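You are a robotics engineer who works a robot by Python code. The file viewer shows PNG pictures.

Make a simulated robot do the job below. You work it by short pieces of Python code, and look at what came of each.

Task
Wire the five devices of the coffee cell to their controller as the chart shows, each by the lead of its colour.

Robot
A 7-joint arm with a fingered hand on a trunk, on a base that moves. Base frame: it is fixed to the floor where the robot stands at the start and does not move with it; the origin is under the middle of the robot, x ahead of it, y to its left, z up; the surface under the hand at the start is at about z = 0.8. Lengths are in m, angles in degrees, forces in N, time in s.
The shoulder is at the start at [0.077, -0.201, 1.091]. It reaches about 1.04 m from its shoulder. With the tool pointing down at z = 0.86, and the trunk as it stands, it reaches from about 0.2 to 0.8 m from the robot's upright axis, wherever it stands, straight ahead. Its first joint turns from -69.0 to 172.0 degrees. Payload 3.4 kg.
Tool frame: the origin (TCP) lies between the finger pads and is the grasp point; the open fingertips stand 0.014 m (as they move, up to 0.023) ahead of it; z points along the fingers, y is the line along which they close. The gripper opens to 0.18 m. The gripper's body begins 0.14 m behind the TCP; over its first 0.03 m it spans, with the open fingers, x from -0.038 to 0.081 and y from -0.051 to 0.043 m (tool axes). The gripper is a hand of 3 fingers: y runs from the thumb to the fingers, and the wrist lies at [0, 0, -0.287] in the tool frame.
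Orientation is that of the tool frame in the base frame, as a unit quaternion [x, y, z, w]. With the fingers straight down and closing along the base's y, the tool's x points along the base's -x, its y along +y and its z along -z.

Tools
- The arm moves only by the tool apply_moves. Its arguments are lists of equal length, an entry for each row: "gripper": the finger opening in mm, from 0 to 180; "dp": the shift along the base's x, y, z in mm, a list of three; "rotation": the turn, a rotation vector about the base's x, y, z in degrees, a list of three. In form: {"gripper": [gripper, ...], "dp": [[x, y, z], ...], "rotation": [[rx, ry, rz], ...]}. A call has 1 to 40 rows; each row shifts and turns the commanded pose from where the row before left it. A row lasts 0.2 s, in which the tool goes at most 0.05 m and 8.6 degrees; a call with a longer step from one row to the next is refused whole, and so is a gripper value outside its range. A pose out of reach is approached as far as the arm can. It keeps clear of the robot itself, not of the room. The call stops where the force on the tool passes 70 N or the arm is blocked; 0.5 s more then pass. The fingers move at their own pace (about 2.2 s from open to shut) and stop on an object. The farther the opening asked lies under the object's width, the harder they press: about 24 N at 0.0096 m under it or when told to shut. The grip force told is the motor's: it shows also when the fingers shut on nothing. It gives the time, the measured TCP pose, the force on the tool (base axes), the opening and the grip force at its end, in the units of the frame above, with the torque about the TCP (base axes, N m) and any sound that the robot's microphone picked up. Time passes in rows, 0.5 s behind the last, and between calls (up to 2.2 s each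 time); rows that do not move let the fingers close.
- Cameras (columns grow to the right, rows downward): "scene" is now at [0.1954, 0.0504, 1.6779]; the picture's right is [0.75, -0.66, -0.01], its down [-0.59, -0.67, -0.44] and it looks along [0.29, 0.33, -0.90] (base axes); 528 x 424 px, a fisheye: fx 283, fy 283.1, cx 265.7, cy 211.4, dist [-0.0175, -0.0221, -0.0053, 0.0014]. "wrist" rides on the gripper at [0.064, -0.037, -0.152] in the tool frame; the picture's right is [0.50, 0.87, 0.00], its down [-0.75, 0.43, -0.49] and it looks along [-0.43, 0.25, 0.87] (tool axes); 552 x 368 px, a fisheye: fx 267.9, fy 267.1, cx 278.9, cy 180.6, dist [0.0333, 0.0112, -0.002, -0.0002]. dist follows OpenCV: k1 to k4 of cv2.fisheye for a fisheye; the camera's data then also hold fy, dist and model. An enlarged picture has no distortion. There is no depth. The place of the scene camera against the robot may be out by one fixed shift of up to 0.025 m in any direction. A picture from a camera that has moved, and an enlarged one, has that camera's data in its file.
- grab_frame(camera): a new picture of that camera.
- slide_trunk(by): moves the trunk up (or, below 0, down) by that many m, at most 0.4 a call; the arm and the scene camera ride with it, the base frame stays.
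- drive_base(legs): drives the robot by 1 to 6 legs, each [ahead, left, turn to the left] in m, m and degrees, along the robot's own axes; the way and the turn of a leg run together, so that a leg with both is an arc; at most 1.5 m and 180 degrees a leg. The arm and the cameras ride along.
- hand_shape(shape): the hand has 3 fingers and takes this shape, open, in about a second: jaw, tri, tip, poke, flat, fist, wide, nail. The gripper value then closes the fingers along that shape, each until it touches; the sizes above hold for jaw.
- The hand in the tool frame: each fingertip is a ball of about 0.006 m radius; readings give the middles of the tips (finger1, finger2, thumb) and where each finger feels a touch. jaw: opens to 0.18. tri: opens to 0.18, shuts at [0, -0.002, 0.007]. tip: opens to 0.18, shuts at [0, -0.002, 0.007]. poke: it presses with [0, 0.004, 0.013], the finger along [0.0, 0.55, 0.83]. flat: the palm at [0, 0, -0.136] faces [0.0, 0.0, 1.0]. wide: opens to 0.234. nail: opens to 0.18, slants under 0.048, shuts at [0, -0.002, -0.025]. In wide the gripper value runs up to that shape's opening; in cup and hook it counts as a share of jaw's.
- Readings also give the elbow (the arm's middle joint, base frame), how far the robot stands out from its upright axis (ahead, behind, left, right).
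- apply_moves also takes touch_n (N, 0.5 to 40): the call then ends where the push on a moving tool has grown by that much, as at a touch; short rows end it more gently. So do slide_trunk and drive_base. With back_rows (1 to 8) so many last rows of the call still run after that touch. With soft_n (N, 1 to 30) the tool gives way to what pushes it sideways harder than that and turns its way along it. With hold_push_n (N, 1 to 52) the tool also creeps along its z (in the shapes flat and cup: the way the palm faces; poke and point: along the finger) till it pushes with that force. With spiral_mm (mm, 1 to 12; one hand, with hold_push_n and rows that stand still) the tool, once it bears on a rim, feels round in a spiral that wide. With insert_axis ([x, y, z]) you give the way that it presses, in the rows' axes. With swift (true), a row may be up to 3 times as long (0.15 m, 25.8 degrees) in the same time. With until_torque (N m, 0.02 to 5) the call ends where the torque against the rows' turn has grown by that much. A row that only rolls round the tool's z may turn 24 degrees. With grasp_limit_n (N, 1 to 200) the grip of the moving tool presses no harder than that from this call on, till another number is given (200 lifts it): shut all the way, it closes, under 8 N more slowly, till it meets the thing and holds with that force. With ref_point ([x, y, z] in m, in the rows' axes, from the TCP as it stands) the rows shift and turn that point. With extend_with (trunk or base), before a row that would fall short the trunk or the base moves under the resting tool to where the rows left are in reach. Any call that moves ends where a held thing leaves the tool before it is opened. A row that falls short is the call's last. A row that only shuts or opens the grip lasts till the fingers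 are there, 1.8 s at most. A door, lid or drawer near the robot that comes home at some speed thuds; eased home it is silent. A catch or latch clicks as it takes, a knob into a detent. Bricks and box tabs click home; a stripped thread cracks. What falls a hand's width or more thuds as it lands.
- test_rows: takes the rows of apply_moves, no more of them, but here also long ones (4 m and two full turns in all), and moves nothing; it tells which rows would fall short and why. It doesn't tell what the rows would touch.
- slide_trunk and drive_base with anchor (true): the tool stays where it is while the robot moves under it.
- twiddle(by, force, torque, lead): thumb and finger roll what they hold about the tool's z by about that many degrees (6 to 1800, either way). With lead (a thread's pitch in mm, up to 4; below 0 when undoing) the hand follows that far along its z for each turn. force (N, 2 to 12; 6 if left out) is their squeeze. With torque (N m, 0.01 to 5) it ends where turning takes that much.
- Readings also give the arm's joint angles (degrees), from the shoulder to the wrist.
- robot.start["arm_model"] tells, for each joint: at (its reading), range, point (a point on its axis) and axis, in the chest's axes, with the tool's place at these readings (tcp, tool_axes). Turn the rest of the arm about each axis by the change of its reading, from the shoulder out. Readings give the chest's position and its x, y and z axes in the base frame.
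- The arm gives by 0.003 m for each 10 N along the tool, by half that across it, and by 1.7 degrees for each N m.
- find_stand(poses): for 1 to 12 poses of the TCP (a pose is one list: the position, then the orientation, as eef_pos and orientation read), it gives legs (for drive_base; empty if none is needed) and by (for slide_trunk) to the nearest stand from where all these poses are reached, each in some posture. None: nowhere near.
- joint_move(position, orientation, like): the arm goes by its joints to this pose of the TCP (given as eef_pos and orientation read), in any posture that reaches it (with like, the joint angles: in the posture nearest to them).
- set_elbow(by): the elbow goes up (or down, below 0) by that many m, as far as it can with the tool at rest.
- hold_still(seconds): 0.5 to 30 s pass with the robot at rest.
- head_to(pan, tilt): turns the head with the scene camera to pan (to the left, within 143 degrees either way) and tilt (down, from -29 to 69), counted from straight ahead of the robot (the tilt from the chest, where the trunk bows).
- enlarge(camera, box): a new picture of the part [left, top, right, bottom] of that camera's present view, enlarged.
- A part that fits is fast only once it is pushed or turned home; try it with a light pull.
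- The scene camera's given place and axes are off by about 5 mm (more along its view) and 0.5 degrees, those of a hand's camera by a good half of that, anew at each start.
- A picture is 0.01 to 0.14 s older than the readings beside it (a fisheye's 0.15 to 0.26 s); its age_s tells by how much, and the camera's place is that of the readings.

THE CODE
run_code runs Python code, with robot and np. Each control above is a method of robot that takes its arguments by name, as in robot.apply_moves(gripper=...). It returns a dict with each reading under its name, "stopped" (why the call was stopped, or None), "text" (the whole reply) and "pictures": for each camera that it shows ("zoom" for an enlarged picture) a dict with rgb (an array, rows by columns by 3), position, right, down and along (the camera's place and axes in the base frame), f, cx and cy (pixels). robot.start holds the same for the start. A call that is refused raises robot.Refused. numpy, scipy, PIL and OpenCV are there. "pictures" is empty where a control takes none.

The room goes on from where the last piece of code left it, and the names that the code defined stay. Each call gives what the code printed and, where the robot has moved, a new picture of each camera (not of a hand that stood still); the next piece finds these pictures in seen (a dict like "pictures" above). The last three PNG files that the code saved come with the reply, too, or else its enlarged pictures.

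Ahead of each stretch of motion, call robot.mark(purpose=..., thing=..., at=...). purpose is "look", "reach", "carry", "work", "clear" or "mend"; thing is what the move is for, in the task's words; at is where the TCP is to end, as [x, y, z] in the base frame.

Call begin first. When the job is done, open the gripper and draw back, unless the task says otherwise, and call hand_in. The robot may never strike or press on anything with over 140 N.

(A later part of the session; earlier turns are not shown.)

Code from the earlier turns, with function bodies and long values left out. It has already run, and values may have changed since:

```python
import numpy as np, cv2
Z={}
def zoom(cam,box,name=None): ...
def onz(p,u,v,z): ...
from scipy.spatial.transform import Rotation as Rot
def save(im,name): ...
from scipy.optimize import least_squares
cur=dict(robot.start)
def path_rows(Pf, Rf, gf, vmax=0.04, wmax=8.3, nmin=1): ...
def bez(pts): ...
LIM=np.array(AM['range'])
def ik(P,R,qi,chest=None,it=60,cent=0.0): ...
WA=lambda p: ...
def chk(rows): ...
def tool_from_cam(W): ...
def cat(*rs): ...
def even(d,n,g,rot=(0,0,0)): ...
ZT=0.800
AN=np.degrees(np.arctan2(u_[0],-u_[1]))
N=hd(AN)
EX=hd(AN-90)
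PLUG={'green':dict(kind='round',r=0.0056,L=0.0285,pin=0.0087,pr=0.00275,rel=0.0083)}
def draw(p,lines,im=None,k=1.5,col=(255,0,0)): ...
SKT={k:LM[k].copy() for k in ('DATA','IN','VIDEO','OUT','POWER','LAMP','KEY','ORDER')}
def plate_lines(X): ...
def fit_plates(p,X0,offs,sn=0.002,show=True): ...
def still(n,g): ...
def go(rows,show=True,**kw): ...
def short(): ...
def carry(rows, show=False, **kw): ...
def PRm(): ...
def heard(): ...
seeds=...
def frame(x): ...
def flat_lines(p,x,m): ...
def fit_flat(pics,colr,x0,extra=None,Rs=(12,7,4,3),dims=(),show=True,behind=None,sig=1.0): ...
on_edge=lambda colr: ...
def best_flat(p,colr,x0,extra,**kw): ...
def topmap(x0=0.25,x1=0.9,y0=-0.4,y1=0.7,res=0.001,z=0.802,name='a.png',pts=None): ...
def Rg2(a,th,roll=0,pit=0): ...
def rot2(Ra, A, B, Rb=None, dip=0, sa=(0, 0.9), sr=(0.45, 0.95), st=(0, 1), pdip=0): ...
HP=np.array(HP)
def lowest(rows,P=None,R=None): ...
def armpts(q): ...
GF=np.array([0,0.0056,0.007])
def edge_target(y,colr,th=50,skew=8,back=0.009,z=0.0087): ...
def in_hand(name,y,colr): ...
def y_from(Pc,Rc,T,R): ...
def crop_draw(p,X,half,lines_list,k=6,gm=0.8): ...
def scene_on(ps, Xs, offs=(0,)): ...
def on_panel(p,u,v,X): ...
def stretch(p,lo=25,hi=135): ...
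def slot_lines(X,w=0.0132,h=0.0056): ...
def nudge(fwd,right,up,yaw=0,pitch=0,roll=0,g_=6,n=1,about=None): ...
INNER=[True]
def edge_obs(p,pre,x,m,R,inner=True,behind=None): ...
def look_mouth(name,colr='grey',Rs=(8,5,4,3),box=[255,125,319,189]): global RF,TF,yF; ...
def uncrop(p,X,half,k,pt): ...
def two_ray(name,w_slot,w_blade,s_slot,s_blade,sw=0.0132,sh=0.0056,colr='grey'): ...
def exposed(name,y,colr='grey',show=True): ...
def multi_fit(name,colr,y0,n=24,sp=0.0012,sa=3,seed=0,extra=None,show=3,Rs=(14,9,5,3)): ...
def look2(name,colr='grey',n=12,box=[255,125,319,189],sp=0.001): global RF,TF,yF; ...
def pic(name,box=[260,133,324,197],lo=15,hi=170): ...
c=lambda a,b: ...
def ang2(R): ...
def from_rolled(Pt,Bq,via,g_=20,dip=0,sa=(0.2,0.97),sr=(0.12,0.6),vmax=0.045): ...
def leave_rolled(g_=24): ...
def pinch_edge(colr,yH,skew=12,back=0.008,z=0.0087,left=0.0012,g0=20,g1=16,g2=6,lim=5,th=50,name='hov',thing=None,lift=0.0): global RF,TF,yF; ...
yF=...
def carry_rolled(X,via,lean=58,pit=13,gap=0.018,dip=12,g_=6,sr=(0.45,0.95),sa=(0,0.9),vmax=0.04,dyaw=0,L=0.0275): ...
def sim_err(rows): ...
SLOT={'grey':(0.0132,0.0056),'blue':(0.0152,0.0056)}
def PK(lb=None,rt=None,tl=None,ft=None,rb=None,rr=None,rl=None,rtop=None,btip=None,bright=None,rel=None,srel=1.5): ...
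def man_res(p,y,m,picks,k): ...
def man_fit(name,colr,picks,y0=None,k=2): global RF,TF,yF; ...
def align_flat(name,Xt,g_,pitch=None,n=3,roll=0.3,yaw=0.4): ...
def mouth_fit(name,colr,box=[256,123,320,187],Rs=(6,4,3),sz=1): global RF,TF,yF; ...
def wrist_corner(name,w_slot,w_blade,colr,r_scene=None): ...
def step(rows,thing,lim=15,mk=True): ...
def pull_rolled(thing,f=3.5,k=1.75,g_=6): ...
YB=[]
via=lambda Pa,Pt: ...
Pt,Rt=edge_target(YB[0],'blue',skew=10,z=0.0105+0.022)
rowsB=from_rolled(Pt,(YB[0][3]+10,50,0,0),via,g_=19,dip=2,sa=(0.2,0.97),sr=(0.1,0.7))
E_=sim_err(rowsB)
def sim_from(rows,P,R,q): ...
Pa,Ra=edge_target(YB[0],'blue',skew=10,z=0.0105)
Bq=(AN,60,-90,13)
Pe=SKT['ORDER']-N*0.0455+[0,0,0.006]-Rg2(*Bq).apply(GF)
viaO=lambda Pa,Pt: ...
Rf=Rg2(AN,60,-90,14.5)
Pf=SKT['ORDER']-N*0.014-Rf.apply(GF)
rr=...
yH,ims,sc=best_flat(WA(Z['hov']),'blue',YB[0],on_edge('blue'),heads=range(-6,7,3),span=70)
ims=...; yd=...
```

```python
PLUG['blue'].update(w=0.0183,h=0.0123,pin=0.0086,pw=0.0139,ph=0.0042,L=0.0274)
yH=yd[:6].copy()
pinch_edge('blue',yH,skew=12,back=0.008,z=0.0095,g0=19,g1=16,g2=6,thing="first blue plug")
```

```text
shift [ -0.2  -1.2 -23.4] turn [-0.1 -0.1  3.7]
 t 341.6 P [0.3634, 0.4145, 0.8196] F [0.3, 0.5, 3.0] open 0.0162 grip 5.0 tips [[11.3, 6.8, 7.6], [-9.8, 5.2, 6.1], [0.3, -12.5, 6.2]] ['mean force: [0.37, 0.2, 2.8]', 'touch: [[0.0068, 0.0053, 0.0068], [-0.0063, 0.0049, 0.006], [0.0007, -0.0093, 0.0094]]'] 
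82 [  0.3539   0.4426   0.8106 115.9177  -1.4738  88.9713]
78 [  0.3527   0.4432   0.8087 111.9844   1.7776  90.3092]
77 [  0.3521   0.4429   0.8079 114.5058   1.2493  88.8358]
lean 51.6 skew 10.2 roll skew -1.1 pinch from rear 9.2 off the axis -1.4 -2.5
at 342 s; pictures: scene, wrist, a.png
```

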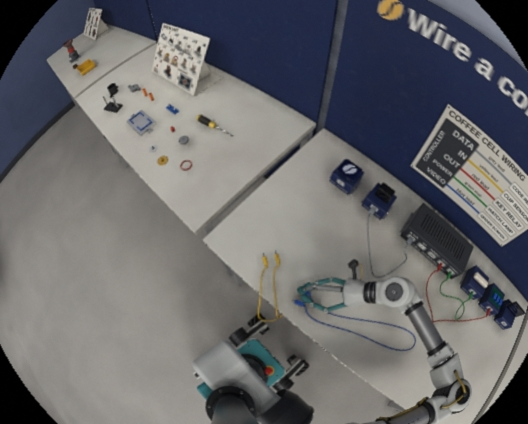

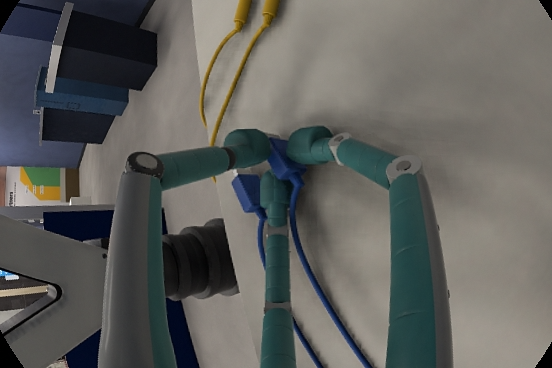

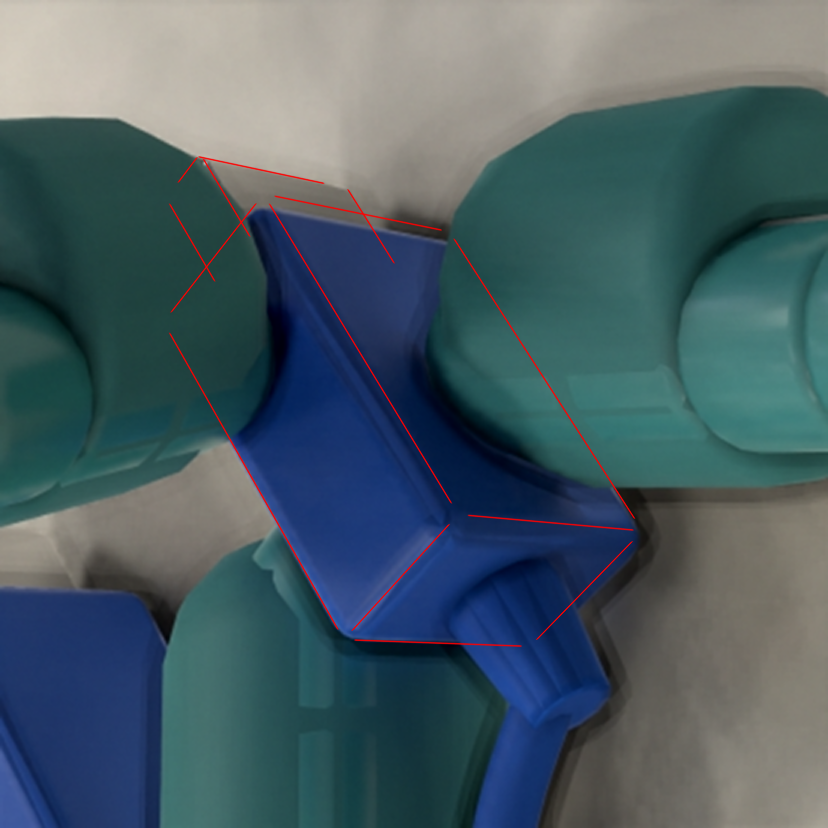

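```python
p=WA(Z['closed']);m0=dict(PLUG['blue']);dims=('L','w','h','pin','pw','rel')
picks=PK(lb=[(236,447),(285,535),(338,625)],rt=[(614,490),(637,530)],tl=[(295,275),(440,505)],ft=[(275,210),(360,225),(443,241)],rb=[(365,638),(465,641)],rr=[(634,555),(582,606)],rl=[(440,532),(355,618)],rtop=[(470,522),(625,535)],rel=[(567,703)])
y0=np.r_[yF,[m0[k] for k in dims]];sc=np.array([.001]*3+[1]*3+[.001]*6)
def rs(v):
    y=y0+v*sc;m={**m0,**dict(zip(dims,y[6:]))}
    return np.r_[man_res(p,y[:6],m,picks,1.5),(y[6]-0.0275)/0.0002,v[7:]/np.array([1,0.6,0.3,0.3,0.3]),y[4]/0.7,(y[5]-90)/1.0]
s=least_squares(rs,np.zeros(12),bounds=(-10,10),loss='soft_l1');y=y0+s.x*sc;print(np.round(y[:6],4),np.round(y[6:]*1000,2),np.round(s.fun,1))
q=stretch(p,10,200);save(cv2.resize(q['rgb'][80:200,120:320],None,fx=5,fy=5,interpolation=cv2.INTER_CUBIC),'b.png')
PLUG['blue'].update(dict(zip(dims,y[6:])));yF=y[:6];TF,RF=in_hand('closed',yF,'blue');save(draw(q,flat_lines(q,yF,PLUG['blue']),k=1.5),'a.png')
rows,Pt=carry_rolled(SKT['ORDER']+[0,0.003,-0.0007],viaO,lean=60,dip=-15,sr=(0.5,0.97),sa=(0,0.8));ok=chk(rows);print(sim_err(rows)[::3]);print(np.round(lowest(rows).min(1)*1000))
rr=cat(rows,even(N*0.04+[0,0,-0.008],2,6,EX*-2.5));chk(rr);print(np.round(armpts(sim_err(rr)[-1,1:])[0],3).tolist())
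```

```text
[  0.3523   0.4431   0.8085 115.4309  -0.6791  89.4663] [27.51 20.35 11.29  8.6  13.9   8.96] [ 0.2 -0.7  0.8  0.4 -1.8 -0.6  1.1 -1.2  0.4  0.6 -0.  -0.1  0.8  0.2 -0.6 -1.4  1.5  1.2  0.7 -0.1  0.1  2.  -1.7  0.  -0.  -0.5 -1.  -0.5]
lean 50.8 skew 10.6 roll skew -0.8 pinch from rear 8.1 off the axis 1.1 -1.0
31 rows: every row is in reach
[[   0   90   42  -97  109  -52   57  -77]
 [   0   86   56  -90  114  -45   54  -76]
 [   0   80   76  -83  118  -35   51  -82]
 [   0   75   91  -81  117  -24   48  -90]
 [   0   74  101  -84  114  -13   43  -98]
 [   0   76  106  -89  111   -4   33 -105]
 [   0   84  106  -96  111   -5   12 -116]
 [   0   81  101  -95  110  -16  -11 -120]
 [   0   69   92  -87  106  -16  -32 -138]
 [   0   69   81  -89   95  -25  -40 -151]
 [   0   74   76  -95   91  -25  -43 -153]]
[ 11.  29.  50.  71.  87.  99. 108. 115. 120. 124. 127. 128. 128. 127. 125. 120. 113. 105.  96.  87.  78.  68.  58.  48.  39.  30.  21.  15.  10.   8.   8.]
33 rows: every row is in reach
[[0.076, 0.202, 1.092], [0.076, 0.127, 1.093], [0.111, 0.018, 1.079], [0.218, -0.227, 1.032], [0.32, -0.232, 0.972], [0.547, -0.149, 0.907], [0.596, -0.172, 0.894]]
at 342 s; pictures: scene, wrist, b.png, a.png
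```

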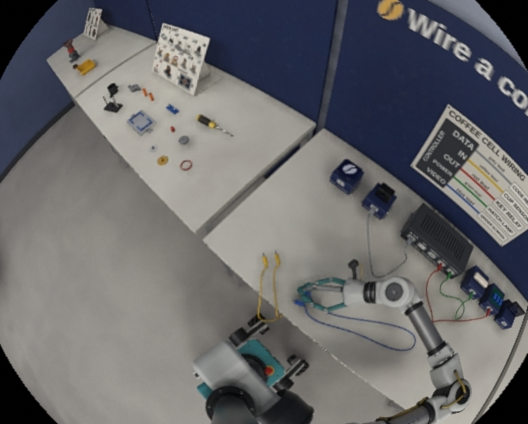

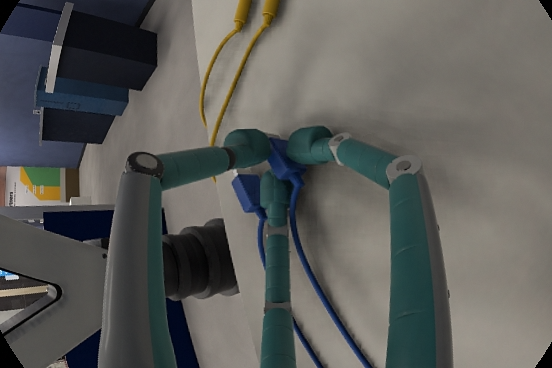

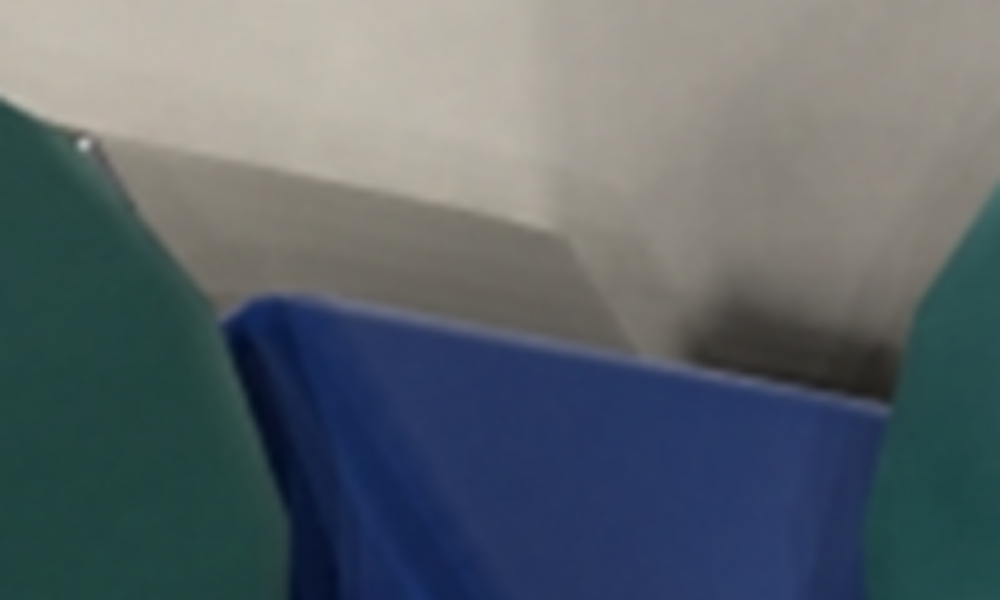

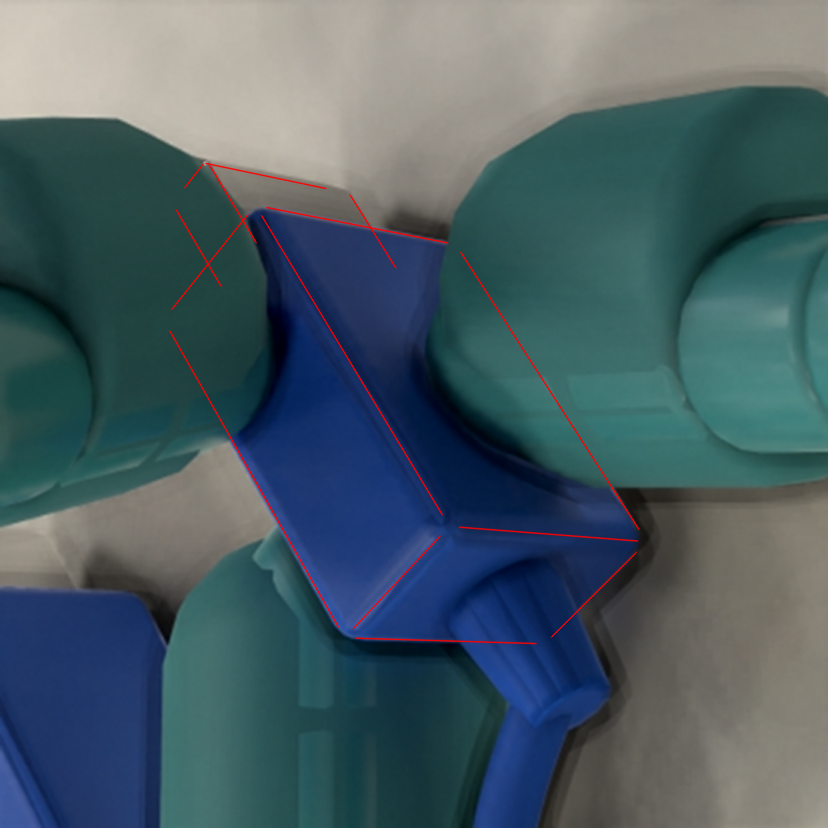

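```python
PLUG['blue'].update(w=0.0202,h=0.0111,L=0.0275,pin=0.0088,rel=0.0091)
robot.mark(purpose="carry",thing="first blue plug to the ORDER SCREEN, turned level on the way",at=list(Pt))
s=carry(rows);short();print(s,cur['joint angles'],cur['chest position'])
Xs=SKT['ORDER']+[0,0.003,-0.0007]
Z['prew']=zoom('wrist',[205,85,335,215]);Xs,_=fit_plates(WA(Z['prew']),Xs,[0],sn=0.003)
pic('pre',box=[256,128,320,192],lo=5,hi=170)
save(draw(WA(Z['prew']),plate_lines(Xs),col=(0,120,255)),'b.png')
```

```text
t 348.2 P [0.7633, -0.2709, 0.8468] F [-0.4, 1.1, 0.0] open 0.012 grip 4.8 tips [[9.6, 4.7, 7.2], [-9.3, 4.0, 7.1], [-0.3, -8.1, 4.7]] ['touch: [[0.0052, 0.0046, 0.008], [-0.0059, 0.0043, 0.0064], [-0.0007, -0.0039, 0.0081]]'] 
ok [63.4, 76.0, -81.9, 92.6, -24.4, -44.3, -158.4] [0.0593, 0.3215, 1.095]
socket [ 0.8166 -0.2791  0.8427] n 0.7843 spacing 1.0 rot [-0.18  0.14 -0.39] pts [[15, 15, 15, 15]] med mm 0.005
at 348 s; pictures: scene, wrist, a.png, c.png, b.png
```

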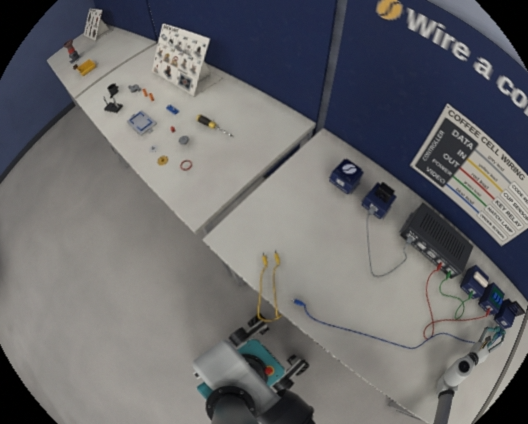

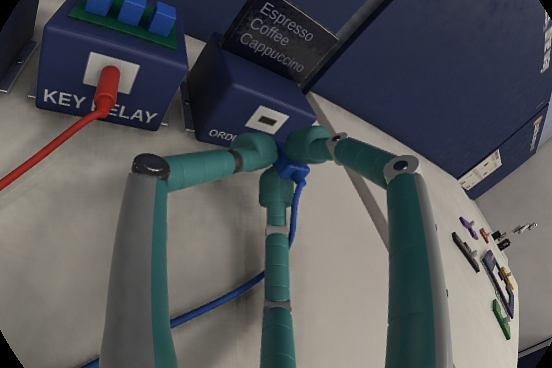

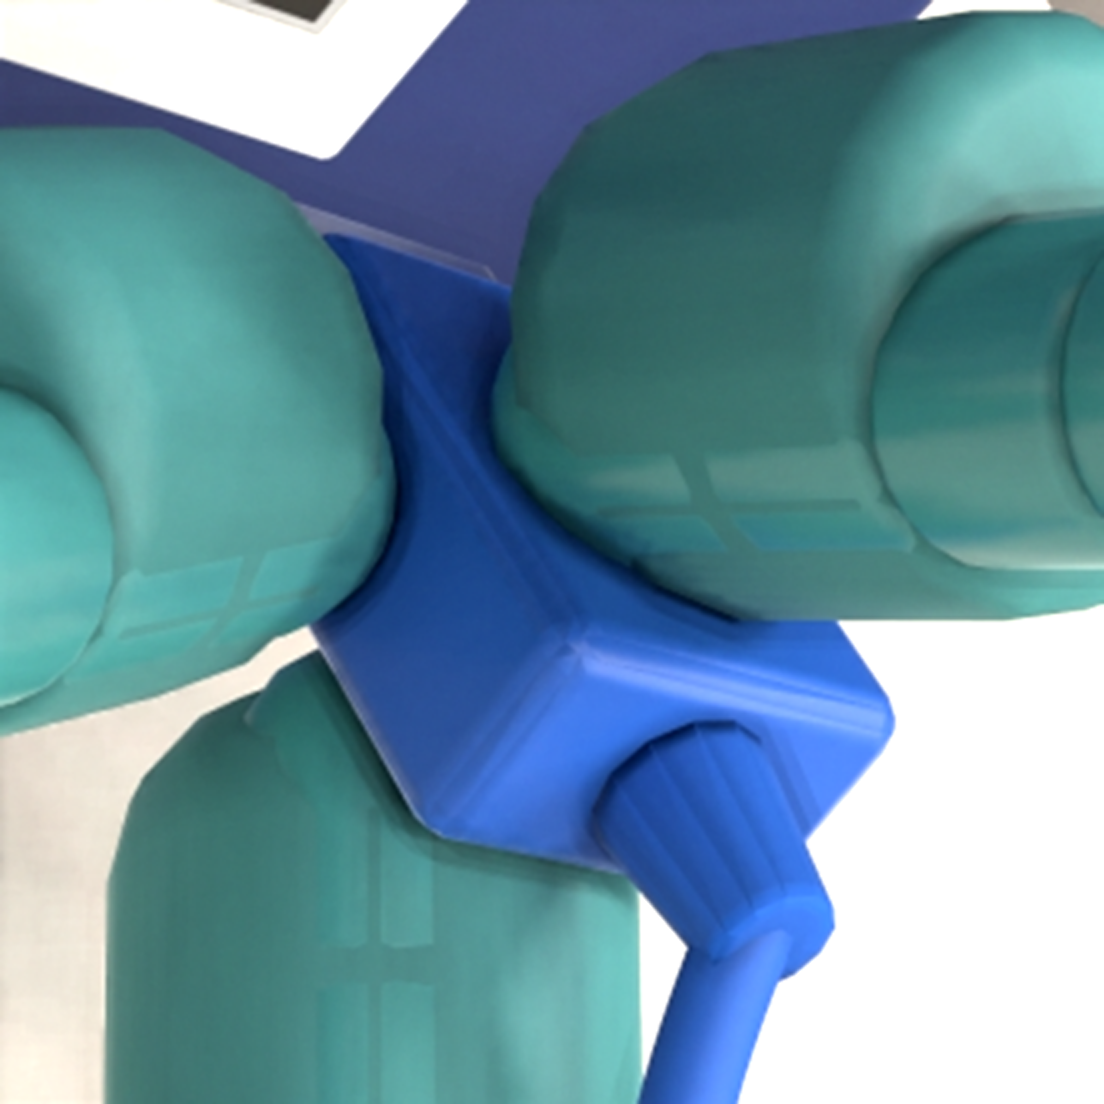

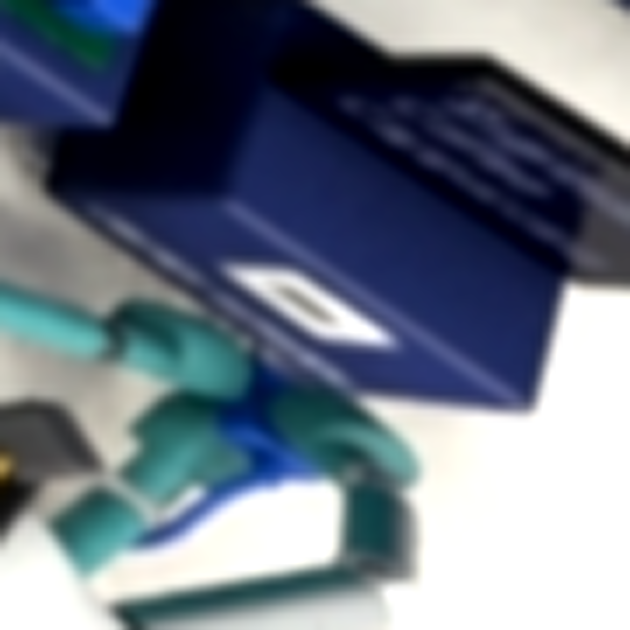

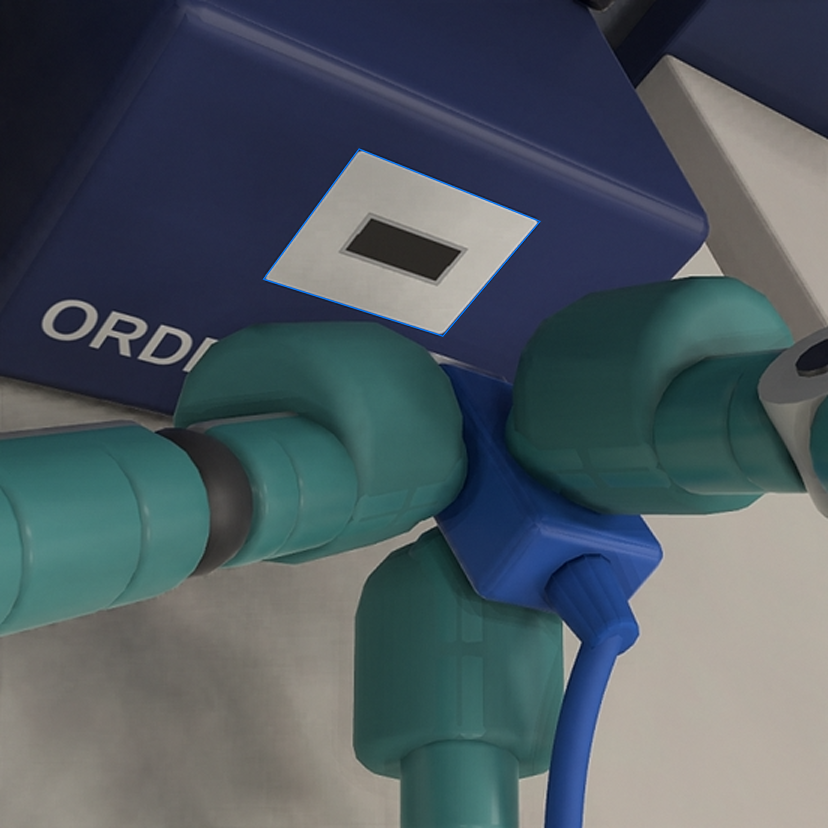

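```python
SKT['ORDER']=Xs.copy()
d=man_fit('pre','blue',PK(lb=[(313,628),(365,718),(420,817)],rt=[(838,623),(887,700)],tl=[(400,360),(560,610)],ft=[(350,238),(430,262),(508,287)],rb=[(450,839),(615,873)],rr=[(888,745),(808,837)],rl=[(558,655),(438,812)],rtop=[(600,648),(870,712)],btip=[(300,203),(484,265)],bright=[(487,267),(496,281)],rel=[(772,938)],srel=2))
pw=WA(Z['prew']);c15=lambda a,b:((a+.5)/1.5-.5,(b+.5)/1.5-.5)
print('dark',[on_panel(pw,*c15(*q_),Xs) for q_ in ((372,218),(461,252),(435,280),(346,249))])
pf=WA(robot.grab_frame(camera='wrist')['pictures']['wrist']);Pc,Rc=PRm();kn=Pc+Rc.apply(HP[3,:3]);rel=lambda X:np.round([(X-Xs)@N*1000,(X-Xs)@EX*1000,(X[2]-ZT)*1000]).tolist()
print('knuckle',rel(kn),'cord',[rel(onz(pf,*q_,0.802)) for q_ in ((262,276),(220,300),(175,322))],ang2(Rc))
sq=scene_on(Z['spre'],Xs);q=stretch(sq,10,230);raw,im=crop_draw(q,yF[:3]-N*0.005,40,[(plate_lines(Xs),(0,120,255)),(flat_lines(q,yF,PLUG['blue']),(255,0,0))],k=7,gm=0.8);save(np.hstack([raw,im]),'c.png')
for pp in (sq,pw): r_=Xs-pp['position'];r_/=np.linalg.norm(r_);print('ray',np.round([r_@N,r_@EX,r_[2]],2))
```

```text
[ 0.7941 -0.279   0.8433  5.6415 -8.2601  0.7198] [ 0.1  0.7  0.1  1.4 -0.5  0.2  1.3 -0.9  0.2  0.2 -1.6 -2.7 -0.  -1.1 -1.6 -1.1  0.7  1.1 -0.1  0.   0.   0.1 -0.6  0.6]
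lean 59.8 skew 4.8 roll skew 0.8 pinch from rear 8.8 off the axis 3.0 -1.4
to go: fwd,right,up [22.35  2.34 -0.57] yaw err -0.1 pitch -8.3 roll 0.7
dark [[-7.09, 2.72], [7.83, 2.53], [7.42, -2.83], [-7.38, -2.8]]
knuckle [-135.0, -23.0, 15.0] cord [[-107.0, -16.0, 2.0], [-119.0, -49.0, 2.0], [-127.0, -77.0, 2.0]] (np.float64(5.779127148491602), np.float64(59.64097431527433), np.float64(-90.06725533884563), np.float64(13.082480893919422))
head picture shift px [-2.6  1. ]
ray [ 0.46  0.58 -0.67]
ray [ 0.69  0.58 -0.44]
at 348 s; pictures: a.png, c.png
```

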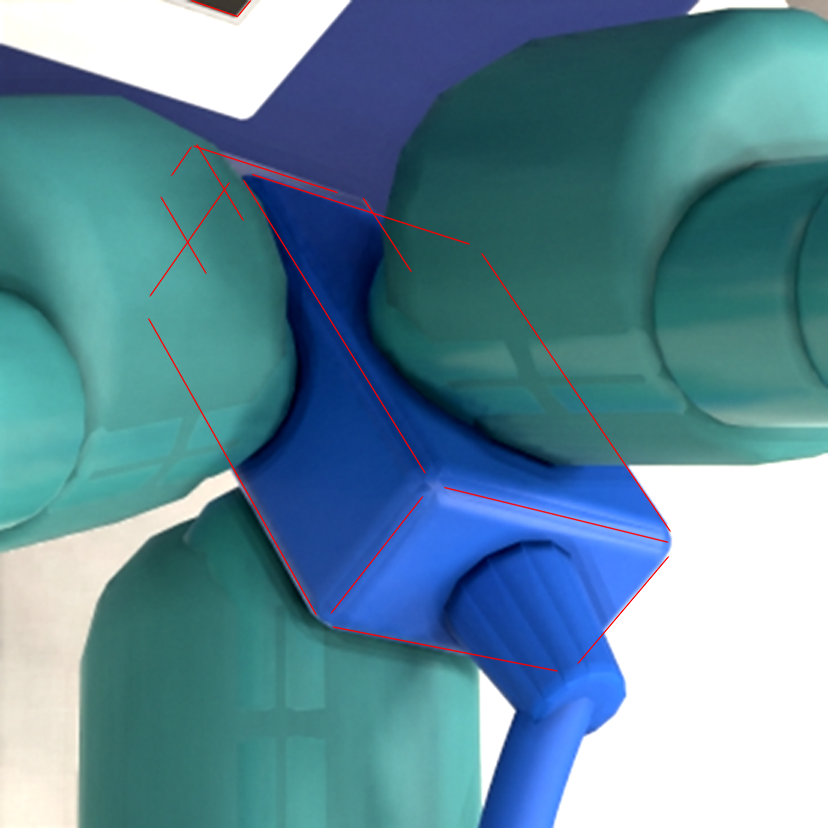

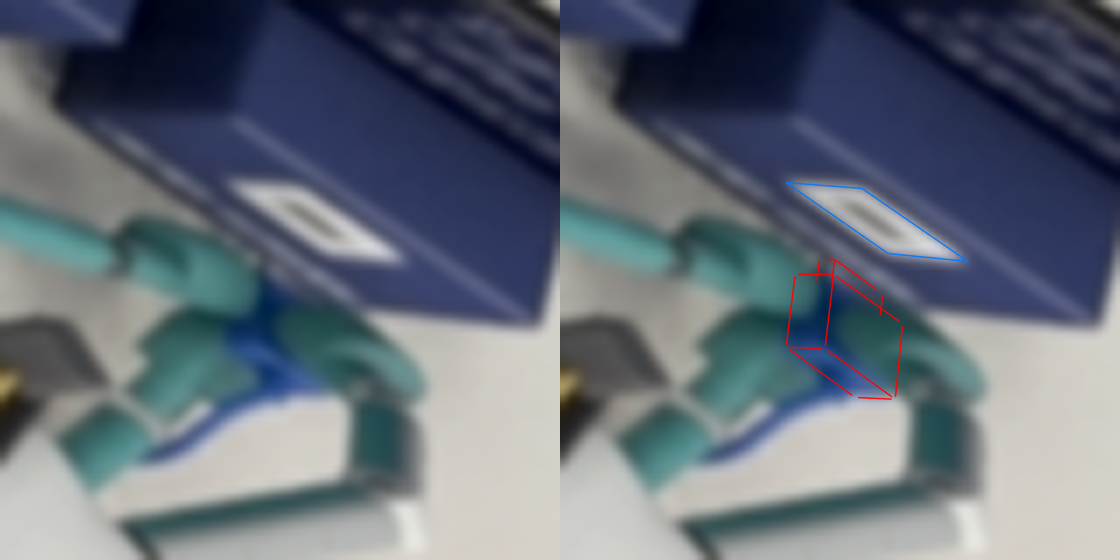

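```python
SLOT['blue']=(0.0149,0.0054)
rows,Pt=align_flat('pre',Xs-N*0.0025+[0,0,0.0003],6,n=2,pitch=-8.6);rows=cat(rows,still(1,6));print(np.round(lowest(rows)[-1].min()*1000,1))
robot.mark(purpose="carry",thing="first blue plug to the ORDER SCREEN",at=list(Pt))
go(rows,False);short()
mouth_fit('pre2','blue',box=[258,123,322,187])
```

```text
align shift [19.9 -0.6 -0.2] turn [-0.4  0.3  0.6]
6.5
 t 349.1 P [0.782, -0.271, 0.8456] F [0.3, -1.1, -0.7] open 0.012 grip 5.1 tips [[9.6, 4.7, 7.2], [-9.3, 4.0, 7.1], [-0.3, -8.1, 4.7]] ['touch: [[0.007, 0.0057, 0.0071], [-0.0057, 0.0036, 0.0052], [-0.0003, -0.0037, 0.0085]]'] 
flat fit [ 0.8123 -0.2774  0.8441  8.5232 -8.4405  0.7401] 
 sd [0.0003 0.0003 0.0002 0.3848 0.1408 0.2897] n [65] score 53 extra [-0.5  2.6  1.4  0.  -0.1  1.2]
lean 57.4 skew 5.1 roll skew 0.7 pinch from rear 9.8 off the axis 1.8 -1.9
head picture shift px [-2.7  1. ]
to go: fwd,right,up [ 4.1   2.09 -1.33]
at 349 s; pictures: scene, wrist, a.png, b.png, c.png
```

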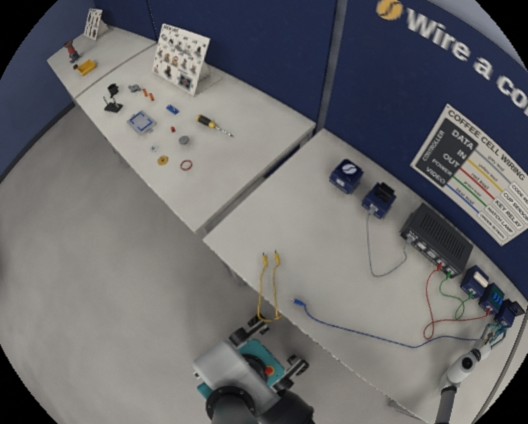

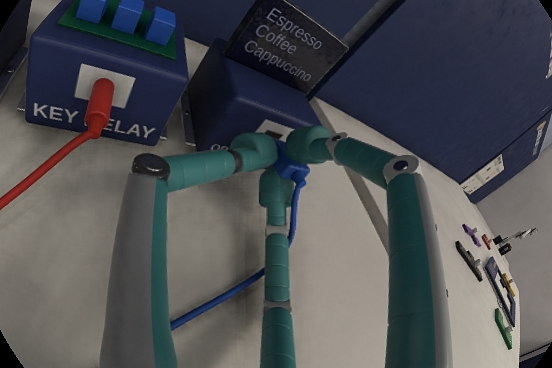

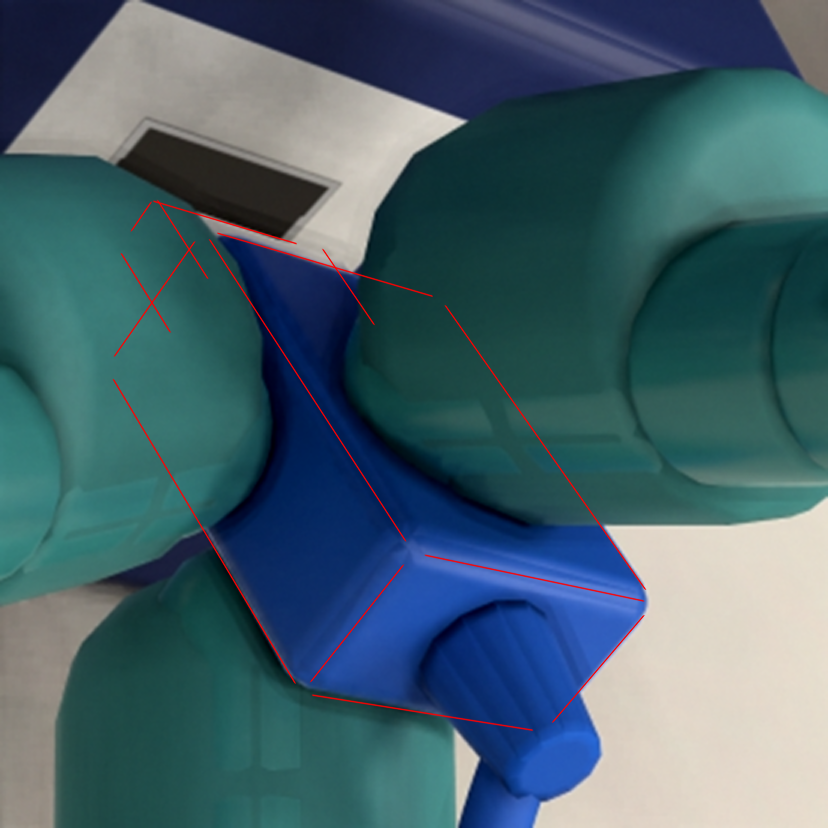

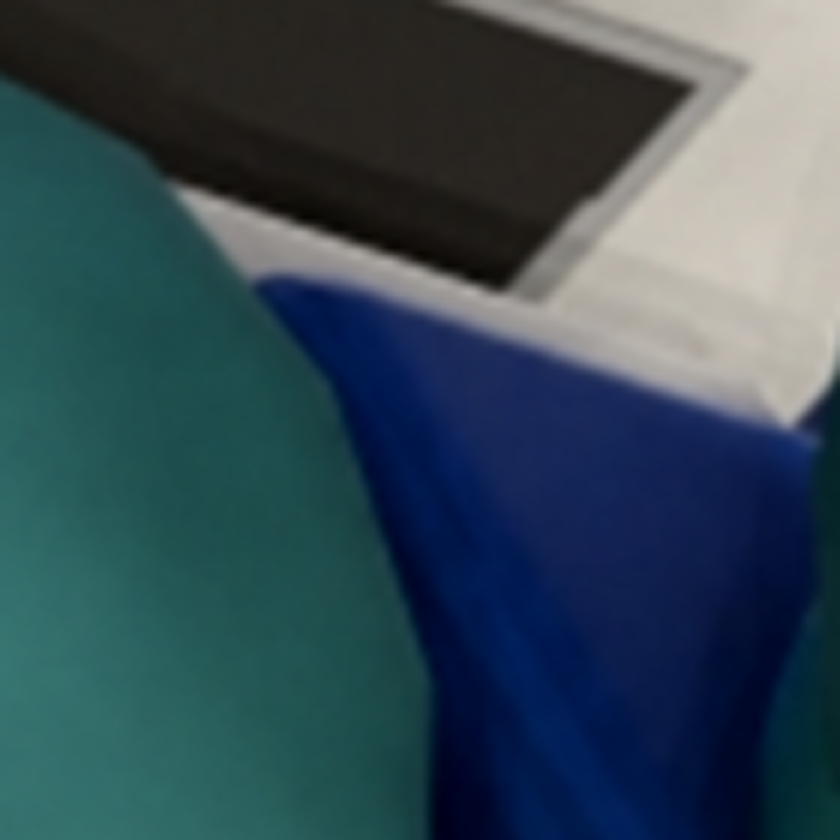

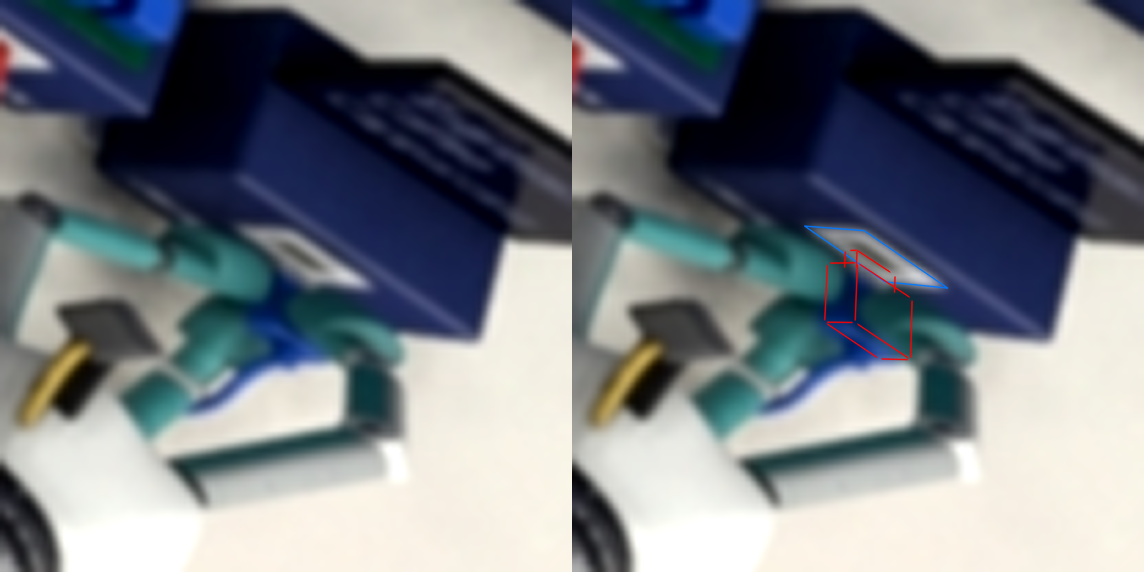

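```python
wrist_corner('pre2',(697,86),(755,383),'blue')
ya=yF.copy();TFa,RFa=in_hand('pre',np.array([0.7941,-0.279,0.8433,5.6415,-8.2601,0.7198]),'blue')
Pc,Rc=tool_from_cam(Z['pre2']);TF,RF=TFa,RFa;yF=y_from(Pc,Rc,TF,RF);print(yF)
Xb,_=fit_plates(WA(zoom('wrist',[205,85,335,215])),Xs,[0],sn=0.001)
for X_ in (Xs,Xb): d=X_-yF[:3];print('to go',np.round([d@N*1000,d@EX*1000,d[2]*1000],2))
q=stretch(WA(Z['pre2']),15,190);save(draw(q,flat_lines(q,yF,PLUG['blue'])+slot_lines(Xb,*SLOT['blue'])+plate_lines(Xb),k=1.5),'a.png')
```

```text
slot corner seen at [6.42 4.7 ] blade corner rel. [ 5.55 -5.17] parallax 0.94 -0.73
 gap of the top edge 2 -> too far right by 4.07, top edge below the slot top 3.72
 gap of the top edge 2.5 -> too far right by 3.60, top edge below the slot top 3.35
 gap of the top edge 3 -> too far right by 3.13, top edge below the slot top 2.99
 gap of the top edge 3.5 -> too far right by 2.66, top edge below the slot top 2.62
 gap of the top edge 4 -> too far right by 2.19, top edge below the slot top 2.26
 gap of the top edge 4.5 -> too far right by 1.72, top edge below the slot top 1.90
lean 59.8 skew 4.8 roll skew 0.8 pinch from rear 8.8 off the axis 3.0 -1.4
[ 0.8133 -0.2795  0.8433  6.1445 -8.6875  0.3459]
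socket [ 0.819  -0.2798  0.8432] n 0.7867 spacing 1.0 rot [ 0.05  0.06 -0.22] pts [[1, 9, 14, 0]] med mm 0.011
to go [ 3.26 -0.12 -0.6 ]
to go [ 5.62  0.87 -0.18]
at 349 s; pictures: a.png
```

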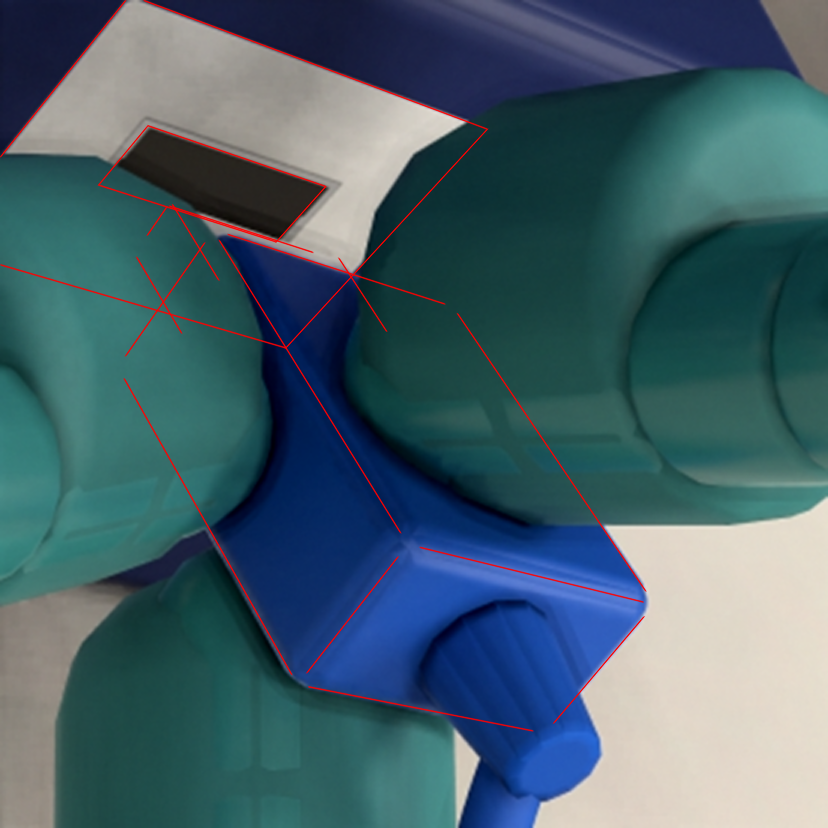

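```python
Xs=Xb-(Xb-WA(Z['pre2'])['position'])/np.linalg.norm(Xb-WA(Z['pre2'])['position'])*0.0016
Pa=PRm()[0];th_="first blue plug into the ORDER SCREEN"
rows=cat(even(N*0.003-EX*0.0003+[0,0,0.0006],1,6),even(N*0.0105+[0,0,-0.001],6,6))
robot.mark(purpose="work",thing=th_,at=list(Pa+N*0.008))
go(rows,False,touch_n=3);short();d_=PRm()[0]-Pa;print('moved',np.round([d_@N*1000,d_@EX*1000,d_[2]*1000],1),heard())
pic('in1',box=[260,129,324,193],lo=5,hi=190)
```

```text
t 350.5 P [0.7873, -0.2715, 0.8458] F [-0.9, 0.8, 0.1] open 0.0119 grip 4.8 tips [[9.6, 4.7, 7.2], [-9.8, 3.4, 7.1], [-0.3, -8.1, 4.7]] ['touch: [[0.0055, 0.0046, 0.0073], [-0.0055, 0.0036, 0.0066], [0.0006, -0.0031, 0.0077]]'] stopped in row 5: the force on the tool changed by as much as was asked; the commanded pose now lies on the row's line, as far along as the tool got
moved [ 5.4 -0.1 -0.5] []
at 351 s; pictures: scene, wrist, a.png, c.png
```

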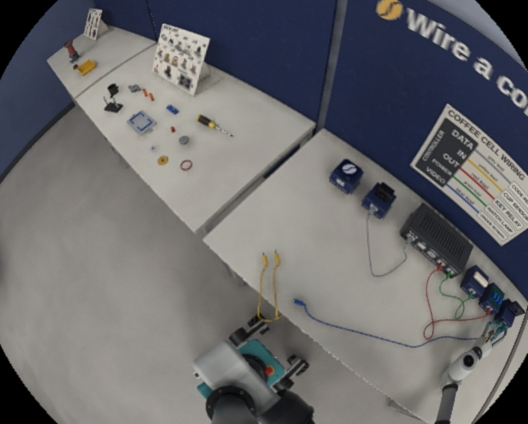

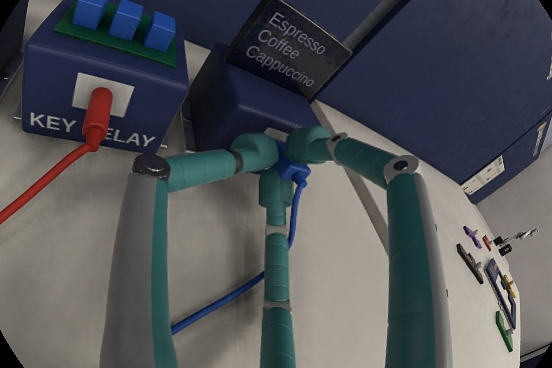

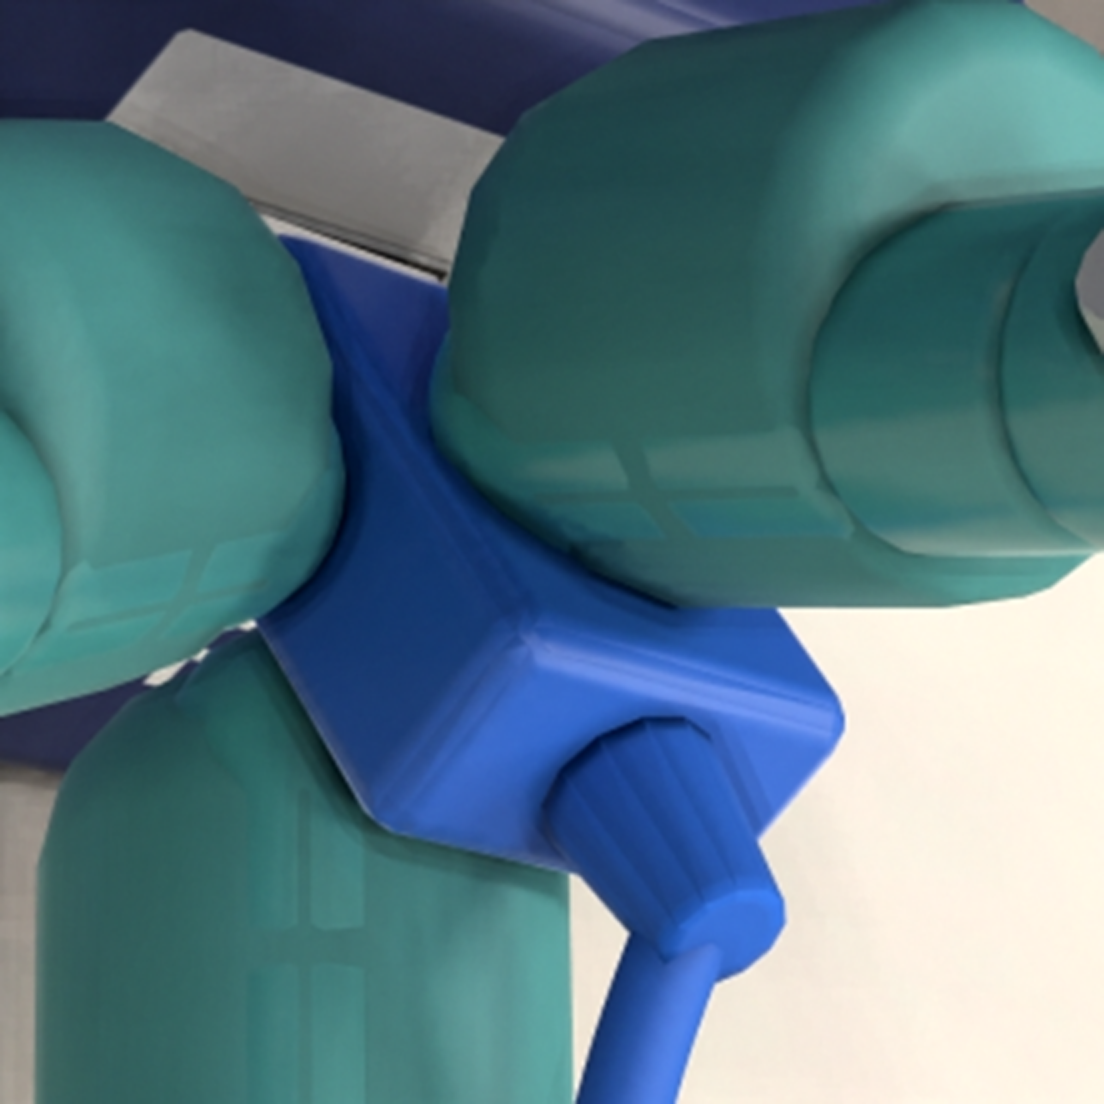

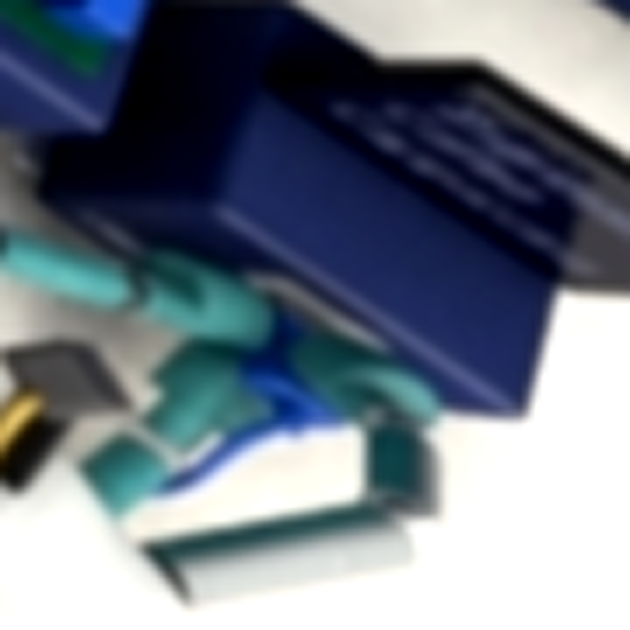

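```python
d=man_fit('in1','blue',PK(lb=[(260,625),(315,720),(370,813)],rt=[(778,610),(838,698)],tl=[(360,375),(510,610)],ft=[(300,239),(380,266),(443,288)],rb=[(400,833),(568,873)],rr=[(838,745),(762,835)],rl=[(510,650),(388,808)],rtop=[(552,643),(820,712)],rel=[(723,935)],srel=2))
def mouth_offsets(name,colr,top_pts,left_pts,k=2):
    # the plate's top and left edges, seen at the depth where the plate meets the blade, give the slot's middle
    p=WA(Z[name]);u,s_,up=frame(yF);c=lambda a,b:((a+.5)/k-.5,(b+.5)/k-.5)
    for depth in (0,0.001,0.002,0.003):
        X=yF[:3]-u*depth;t=np.mean([on_panel(p,*c(*q_),X)[1] for q_ in top_pts]);l=np.mean([on_panel(p,*c(*q_),X)[0] for q_ in left_pts])
        print(' if the tip is %.0f mm in: slot middle lies right %.2f, up %.2f'%(depth*1000,l+15,t-11))
mouth_offsets('in1','blue',[(260,54),(480,128)],[(165,50),(115,110)]);exposed('in1',yF,'blue')
save(crop_draw(stretch(WA(Z['in1']),5,190),yF[:3]+EX*0.001-N*0.002,70,[],k=6,gm=1)[0],'b.png')
```

```text
[ 0.8175 -0.2782  0.8419  5.2608 -9.9058  0.7643] [ 0.2 -0.   0.5  1.  -0.   0.4  0.3 -0.   0.1 -0.3 -0.4 -2.7 -0.2 -0.8 -0.8 -0.8  0.1  0.6  0.2 -0.6]
lean 60.7 skew 3.6 roll skew 1.4 pinch from rear 9.9 off the axis 2.9 -1.6
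to go: fwd,right,up [0.28 0.82 2.03] yaw err -0.5 pitch -9.9 roll 0.8
 if the tip is 0 mm in: slot middle lies right 1.26, up -0.96
 if the tip is 1 mm in: slot middle lies right 0.42, up -0.47
 if the tip is 2 mm in: slot middle lies right -0.42, up 0.02
 if the tip is 3 mm in: slot middle lies right -1.26, up 0.50
in1 blade top seen up to [7.6  7.35 7.6  7.3 ] pitch -9.9
at 351 s; pictures: a.png, b.png
```

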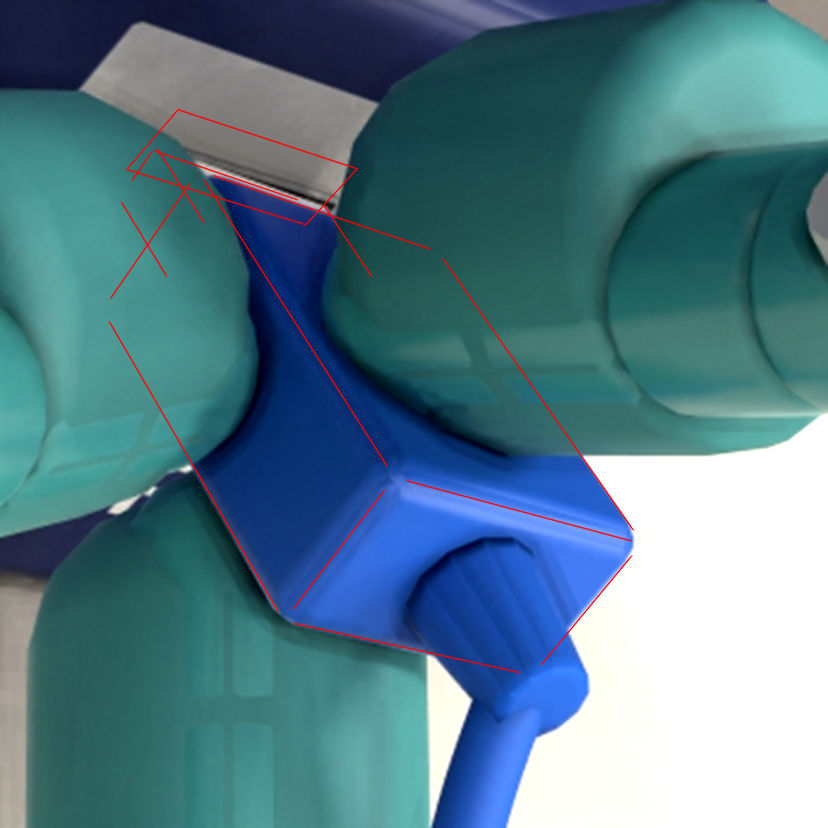

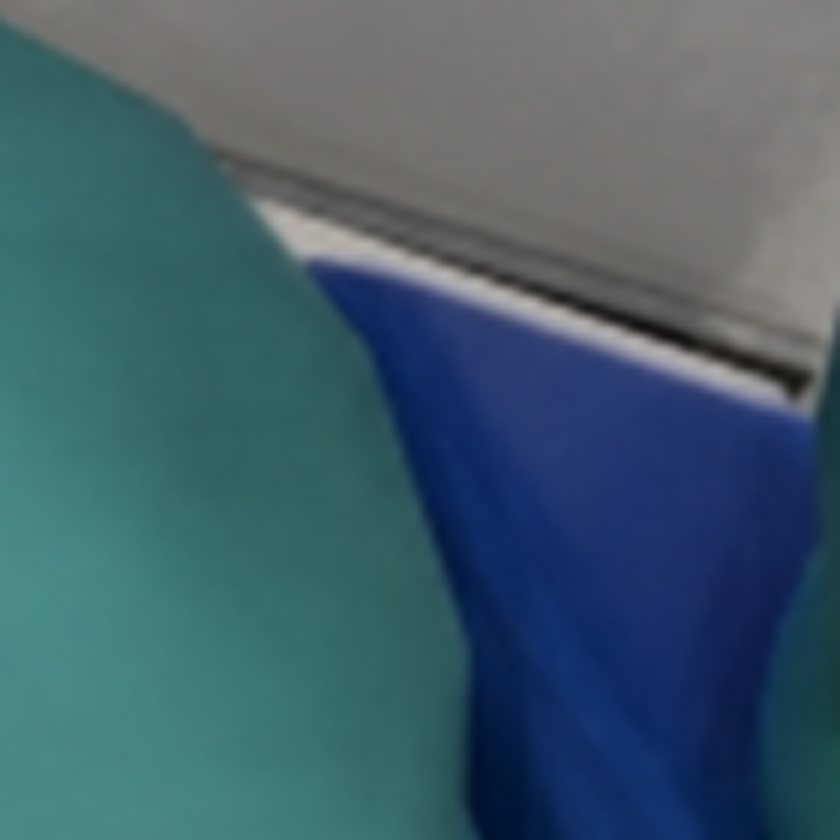

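```python
step(cat(nudge(0.0,0,-0.7,roll=-1.7),nudge(2.8,0,-0.7),still(2,6)),th_,lim=5)
pic('in2',box=[260,129,324,193],lo=5,hi=190)
Pc,Rc=tool_from_cam(Z['in2']);save(crop_draw(stretch(WA(Z['in2']),5,190),Pc+Rc.apply(TF)+EX*0.001-N*0.002,70,[],k=6,gm=1)[0],'c.png')
```

```text
t 351.5 P [0.7904, -0.2706, 0.8444] F [-3.0, 0.7, 0.6] open 0.0119 grip 5.7 tips [[9.6, 4.7, 7.2], [-9.8, 3.4, 7.1], [0.8, -6.6, 5.0]] ['mean force: [-1.93, -0.52, 0.16]', 'touch: [[0.0063, 0.0049, 0.0072], [-0.0062, 0.0043, 0.0061], [0.0008, -0.0025, 0.0069]]'] 
moved [ 2.5  0.5 -1. ] F fwd,right,up [-2.   0.3  0.2] []
at 351 s; pictures: scene, wrist, a.png, c.png
```

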